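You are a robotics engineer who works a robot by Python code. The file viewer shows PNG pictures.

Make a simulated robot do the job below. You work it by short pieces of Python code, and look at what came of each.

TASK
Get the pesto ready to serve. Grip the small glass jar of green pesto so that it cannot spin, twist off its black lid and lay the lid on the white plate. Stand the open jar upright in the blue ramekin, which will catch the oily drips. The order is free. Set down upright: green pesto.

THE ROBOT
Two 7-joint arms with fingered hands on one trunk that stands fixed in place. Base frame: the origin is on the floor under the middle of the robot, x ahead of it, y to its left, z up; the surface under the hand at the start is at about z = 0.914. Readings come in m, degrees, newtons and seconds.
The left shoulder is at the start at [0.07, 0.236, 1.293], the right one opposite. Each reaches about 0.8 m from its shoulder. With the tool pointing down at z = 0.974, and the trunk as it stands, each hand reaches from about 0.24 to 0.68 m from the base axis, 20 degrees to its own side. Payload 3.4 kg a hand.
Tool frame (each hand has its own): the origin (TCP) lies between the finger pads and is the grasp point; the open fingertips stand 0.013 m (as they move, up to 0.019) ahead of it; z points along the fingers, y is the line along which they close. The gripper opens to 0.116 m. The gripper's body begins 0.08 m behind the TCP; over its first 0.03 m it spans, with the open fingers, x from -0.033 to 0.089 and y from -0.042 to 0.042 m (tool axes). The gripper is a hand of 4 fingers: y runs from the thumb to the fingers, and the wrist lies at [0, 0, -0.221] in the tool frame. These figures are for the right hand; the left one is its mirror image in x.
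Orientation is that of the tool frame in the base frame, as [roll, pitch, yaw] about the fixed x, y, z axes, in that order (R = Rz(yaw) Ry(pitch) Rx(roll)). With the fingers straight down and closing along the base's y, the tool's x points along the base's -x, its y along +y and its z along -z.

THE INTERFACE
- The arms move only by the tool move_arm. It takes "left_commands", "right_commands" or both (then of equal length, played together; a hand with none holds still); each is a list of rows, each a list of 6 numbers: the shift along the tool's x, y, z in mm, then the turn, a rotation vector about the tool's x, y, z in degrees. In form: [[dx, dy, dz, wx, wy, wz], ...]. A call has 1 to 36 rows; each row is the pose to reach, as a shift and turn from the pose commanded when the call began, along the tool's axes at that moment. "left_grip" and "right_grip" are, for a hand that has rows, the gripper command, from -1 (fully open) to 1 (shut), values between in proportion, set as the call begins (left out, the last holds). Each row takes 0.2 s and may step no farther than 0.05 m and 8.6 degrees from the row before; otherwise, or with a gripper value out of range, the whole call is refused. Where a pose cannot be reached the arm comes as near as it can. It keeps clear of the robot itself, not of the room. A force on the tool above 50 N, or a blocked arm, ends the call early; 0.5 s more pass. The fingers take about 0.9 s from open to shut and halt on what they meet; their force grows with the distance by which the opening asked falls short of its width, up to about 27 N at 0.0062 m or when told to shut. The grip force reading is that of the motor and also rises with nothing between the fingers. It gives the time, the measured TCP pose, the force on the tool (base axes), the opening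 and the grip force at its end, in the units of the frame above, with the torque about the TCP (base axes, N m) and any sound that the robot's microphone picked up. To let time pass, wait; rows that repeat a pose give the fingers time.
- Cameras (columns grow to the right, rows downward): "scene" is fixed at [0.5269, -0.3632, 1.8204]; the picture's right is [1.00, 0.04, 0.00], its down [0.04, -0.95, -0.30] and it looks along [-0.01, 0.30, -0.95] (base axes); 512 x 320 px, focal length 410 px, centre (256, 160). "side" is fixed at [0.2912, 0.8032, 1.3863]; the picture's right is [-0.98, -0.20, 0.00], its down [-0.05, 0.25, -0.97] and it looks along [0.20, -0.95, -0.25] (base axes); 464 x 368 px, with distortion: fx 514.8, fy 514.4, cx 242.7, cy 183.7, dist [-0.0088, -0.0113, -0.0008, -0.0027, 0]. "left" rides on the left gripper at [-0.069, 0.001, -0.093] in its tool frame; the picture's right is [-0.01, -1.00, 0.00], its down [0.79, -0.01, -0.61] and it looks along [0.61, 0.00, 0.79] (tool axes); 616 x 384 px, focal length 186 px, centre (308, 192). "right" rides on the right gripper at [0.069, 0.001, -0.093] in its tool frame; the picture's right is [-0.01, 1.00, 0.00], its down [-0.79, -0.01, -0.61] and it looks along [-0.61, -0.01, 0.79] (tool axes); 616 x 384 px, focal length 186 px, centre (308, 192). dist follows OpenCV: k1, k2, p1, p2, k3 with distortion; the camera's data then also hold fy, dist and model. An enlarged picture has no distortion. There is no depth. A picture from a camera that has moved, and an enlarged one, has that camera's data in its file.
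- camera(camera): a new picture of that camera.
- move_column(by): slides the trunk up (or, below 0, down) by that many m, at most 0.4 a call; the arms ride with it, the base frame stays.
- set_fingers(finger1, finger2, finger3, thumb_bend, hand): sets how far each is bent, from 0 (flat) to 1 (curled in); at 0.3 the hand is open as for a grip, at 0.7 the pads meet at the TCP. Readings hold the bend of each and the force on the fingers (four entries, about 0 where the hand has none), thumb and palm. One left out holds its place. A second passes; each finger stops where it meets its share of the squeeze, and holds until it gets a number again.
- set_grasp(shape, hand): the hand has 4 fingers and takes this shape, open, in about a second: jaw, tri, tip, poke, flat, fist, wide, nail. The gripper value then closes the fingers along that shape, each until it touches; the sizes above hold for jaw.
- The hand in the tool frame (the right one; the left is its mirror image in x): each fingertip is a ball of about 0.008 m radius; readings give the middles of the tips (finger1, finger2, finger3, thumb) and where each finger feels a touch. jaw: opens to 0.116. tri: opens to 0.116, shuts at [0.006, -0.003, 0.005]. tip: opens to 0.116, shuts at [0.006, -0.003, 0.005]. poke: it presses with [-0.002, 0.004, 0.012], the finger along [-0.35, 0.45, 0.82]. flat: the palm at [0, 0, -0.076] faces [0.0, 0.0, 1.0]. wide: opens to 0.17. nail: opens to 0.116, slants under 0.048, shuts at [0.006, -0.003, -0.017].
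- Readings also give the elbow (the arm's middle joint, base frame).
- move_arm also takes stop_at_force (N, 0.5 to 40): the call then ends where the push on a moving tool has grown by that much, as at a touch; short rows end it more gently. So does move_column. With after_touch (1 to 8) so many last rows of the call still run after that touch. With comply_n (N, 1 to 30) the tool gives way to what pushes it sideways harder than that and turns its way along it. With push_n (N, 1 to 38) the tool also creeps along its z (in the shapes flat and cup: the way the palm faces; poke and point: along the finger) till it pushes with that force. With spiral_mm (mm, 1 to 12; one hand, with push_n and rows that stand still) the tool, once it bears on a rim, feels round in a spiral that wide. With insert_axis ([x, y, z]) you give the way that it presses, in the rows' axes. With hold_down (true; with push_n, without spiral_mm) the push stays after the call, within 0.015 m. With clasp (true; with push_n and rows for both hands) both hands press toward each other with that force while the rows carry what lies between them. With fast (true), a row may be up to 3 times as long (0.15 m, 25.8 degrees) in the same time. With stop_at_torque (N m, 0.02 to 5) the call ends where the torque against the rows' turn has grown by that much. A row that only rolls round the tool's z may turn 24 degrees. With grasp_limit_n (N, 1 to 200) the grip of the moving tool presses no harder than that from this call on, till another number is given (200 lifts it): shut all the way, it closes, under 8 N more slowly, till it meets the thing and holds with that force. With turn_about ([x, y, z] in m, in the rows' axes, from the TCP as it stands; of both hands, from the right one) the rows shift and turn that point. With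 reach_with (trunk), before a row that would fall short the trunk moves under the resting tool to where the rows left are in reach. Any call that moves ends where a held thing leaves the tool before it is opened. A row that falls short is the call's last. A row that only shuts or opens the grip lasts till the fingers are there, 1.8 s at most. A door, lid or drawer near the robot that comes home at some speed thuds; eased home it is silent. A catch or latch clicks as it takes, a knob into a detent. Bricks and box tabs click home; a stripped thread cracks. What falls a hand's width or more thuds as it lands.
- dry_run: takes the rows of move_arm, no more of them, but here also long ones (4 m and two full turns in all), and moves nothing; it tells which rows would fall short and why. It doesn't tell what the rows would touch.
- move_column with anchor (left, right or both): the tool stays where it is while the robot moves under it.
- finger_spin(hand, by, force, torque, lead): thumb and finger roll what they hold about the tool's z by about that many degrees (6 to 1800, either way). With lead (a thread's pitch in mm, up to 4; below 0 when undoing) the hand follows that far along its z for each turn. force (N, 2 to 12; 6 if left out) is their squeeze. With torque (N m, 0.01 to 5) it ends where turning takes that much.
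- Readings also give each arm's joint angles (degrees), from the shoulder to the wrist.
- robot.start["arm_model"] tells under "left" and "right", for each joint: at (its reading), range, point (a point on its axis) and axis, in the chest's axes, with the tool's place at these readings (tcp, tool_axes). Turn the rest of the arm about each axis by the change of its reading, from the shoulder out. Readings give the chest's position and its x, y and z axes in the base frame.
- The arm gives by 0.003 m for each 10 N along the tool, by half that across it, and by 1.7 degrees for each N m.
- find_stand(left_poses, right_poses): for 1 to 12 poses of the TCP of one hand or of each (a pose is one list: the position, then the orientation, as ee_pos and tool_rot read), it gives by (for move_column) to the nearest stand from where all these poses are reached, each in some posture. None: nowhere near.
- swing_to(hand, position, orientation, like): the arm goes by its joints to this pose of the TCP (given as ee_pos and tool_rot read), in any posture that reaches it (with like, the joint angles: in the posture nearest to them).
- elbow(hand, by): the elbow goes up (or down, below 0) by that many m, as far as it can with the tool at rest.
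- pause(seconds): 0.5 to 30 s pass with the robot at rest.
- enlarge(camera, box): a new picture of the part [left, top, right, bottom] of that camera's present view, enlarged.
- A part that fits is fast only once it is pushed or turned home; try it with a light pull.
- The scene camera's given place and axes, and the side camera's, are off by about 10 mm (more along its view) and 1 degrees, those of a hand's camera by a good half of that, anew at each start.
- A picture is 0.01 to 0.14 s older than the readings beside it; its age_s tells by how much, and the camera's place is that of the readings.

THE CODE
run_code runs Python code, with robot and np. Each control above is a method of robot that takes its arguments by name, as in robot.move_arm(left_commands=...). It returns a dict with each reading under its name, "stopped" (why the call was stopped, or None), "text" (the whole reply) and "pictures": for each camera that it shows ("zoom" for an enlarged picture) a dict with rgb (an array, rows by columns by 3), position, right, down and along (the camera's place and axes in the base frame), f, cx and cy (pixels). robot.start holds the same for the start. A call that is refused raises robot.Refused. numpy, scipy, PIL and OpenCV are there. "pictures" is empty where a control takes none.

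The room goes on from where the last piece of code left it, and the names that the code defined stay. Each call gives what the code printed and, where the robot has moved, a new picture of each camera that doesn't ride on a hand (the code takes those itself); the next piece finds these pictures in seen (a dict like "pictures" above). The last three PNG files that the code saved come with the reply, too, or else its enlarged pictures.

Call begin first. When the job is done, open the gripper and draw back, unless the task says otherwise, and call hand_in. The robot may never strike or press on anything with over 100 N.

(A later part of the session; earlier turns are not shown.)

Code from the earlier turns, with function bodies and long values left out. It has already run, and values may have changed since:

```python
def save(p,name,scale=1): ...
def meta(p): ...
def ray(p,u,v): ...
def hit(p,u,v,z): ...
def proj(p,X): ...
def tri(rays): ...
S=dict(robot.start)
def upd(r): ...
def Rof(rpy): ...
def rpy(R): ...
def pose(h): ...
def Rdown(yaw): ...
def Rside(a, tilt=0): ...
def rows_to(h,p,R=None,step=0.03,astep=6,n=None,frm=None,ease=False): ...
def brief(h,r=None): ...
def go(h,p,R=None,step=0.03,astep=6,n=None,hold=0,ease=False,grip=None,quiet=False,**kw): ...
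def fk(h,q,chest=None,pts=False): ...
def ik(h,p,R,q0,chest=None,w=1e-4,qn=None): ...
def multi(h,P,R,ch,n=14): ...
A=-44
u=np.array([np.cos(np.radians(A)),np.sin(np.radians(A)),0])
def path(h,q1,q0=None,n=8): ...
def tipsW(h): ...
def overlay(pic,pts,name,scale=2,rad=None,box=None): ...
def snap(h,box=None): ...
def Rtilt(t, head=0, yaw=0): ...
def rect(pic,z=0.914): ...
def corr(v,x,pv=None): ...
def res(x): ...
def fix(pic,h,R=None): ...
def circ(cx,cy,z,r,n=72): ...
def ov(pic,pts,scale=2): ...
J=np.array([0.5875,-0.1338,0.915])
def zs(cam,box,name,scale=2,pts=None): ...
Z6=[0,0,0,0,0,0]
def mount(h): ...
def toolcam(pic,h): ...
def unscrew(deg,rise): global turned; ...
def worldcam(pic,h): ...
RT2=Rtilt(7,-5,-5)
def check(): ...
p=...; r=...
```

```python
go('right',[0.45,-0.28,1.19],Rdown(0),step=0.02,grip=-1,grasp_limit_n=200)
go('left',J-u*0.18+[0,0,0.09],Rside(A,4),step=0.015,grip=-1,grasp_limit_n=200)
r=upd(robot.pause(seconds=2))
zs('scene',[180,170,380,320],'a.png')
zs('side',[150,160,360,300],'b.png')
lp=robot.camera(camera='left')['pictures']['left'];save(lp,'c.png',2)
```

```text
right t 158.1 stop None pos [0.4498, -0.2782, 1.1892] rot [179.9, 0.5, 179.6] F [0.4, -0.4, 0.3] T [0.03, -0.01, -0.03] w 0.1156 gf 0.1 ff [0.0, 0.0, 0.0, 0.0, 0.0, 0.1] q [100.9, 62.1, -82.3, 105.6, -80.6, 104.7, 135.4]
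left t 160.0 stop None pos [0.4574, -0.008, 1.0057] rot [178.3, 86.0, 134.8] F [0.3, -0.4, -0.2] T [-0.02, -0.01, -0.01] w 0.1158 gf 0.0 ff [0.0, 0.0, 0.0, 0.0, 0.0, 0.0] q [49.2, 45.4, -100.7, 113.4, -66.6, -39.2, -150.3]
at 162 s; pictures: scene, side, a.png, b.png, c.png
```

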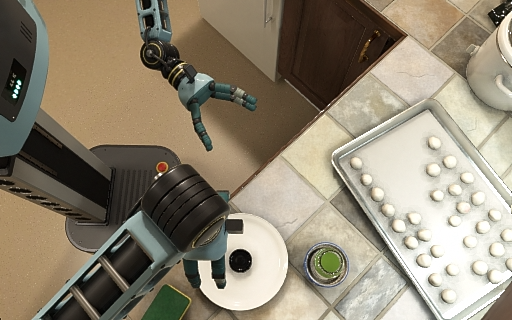

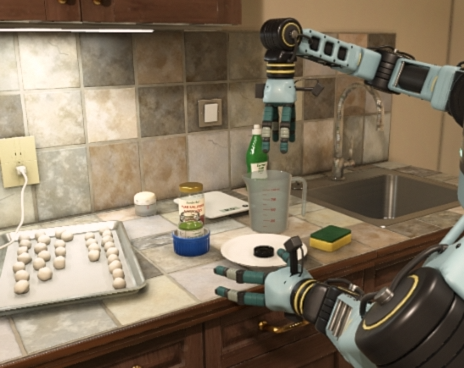

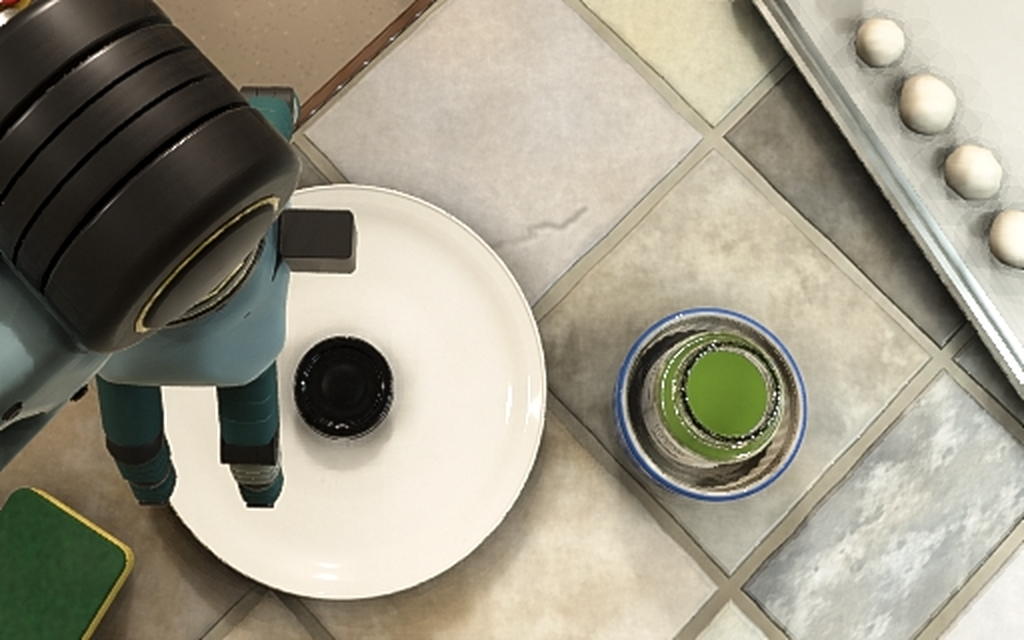

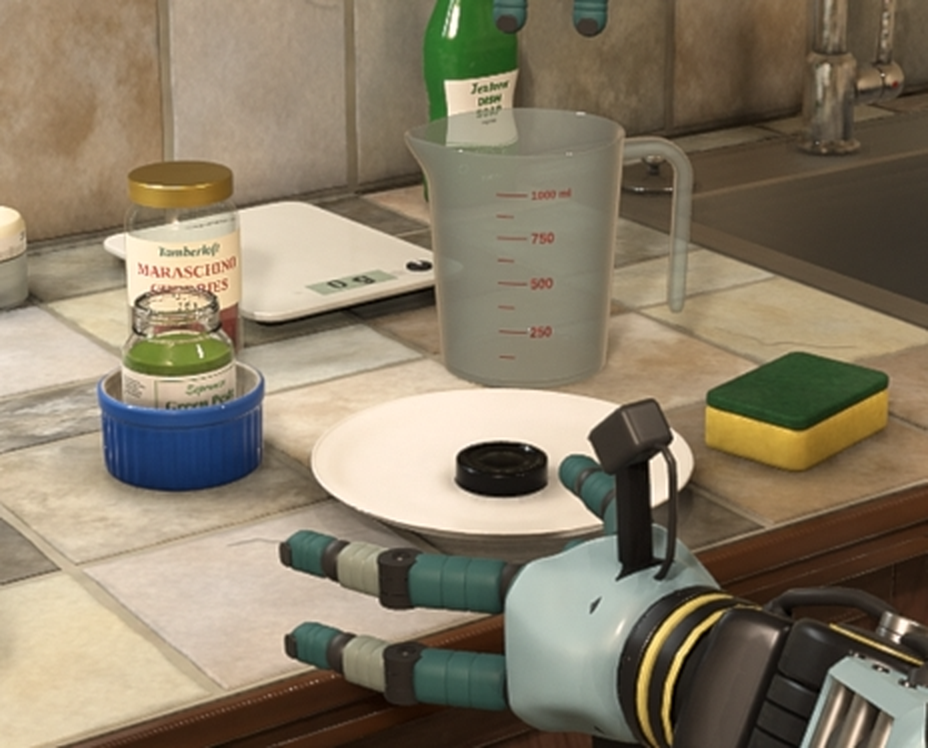

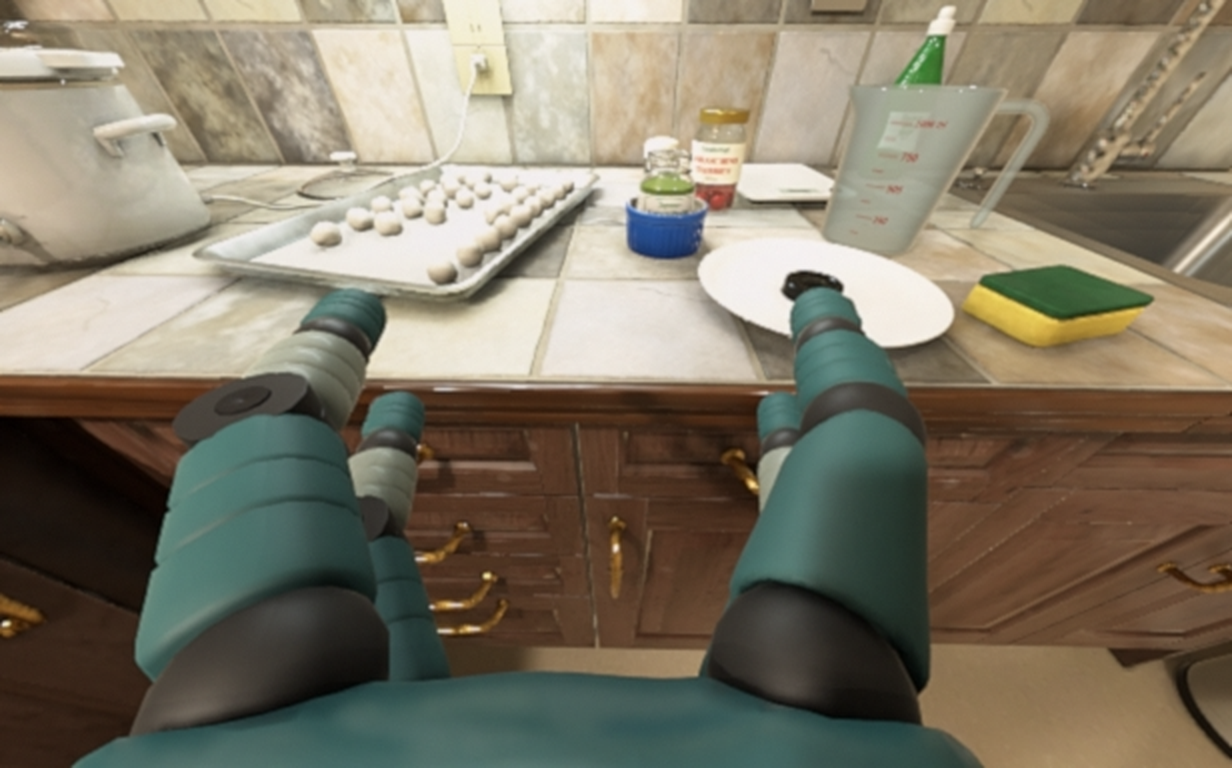

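Request:
hand_in()

```text
Handed in.
```

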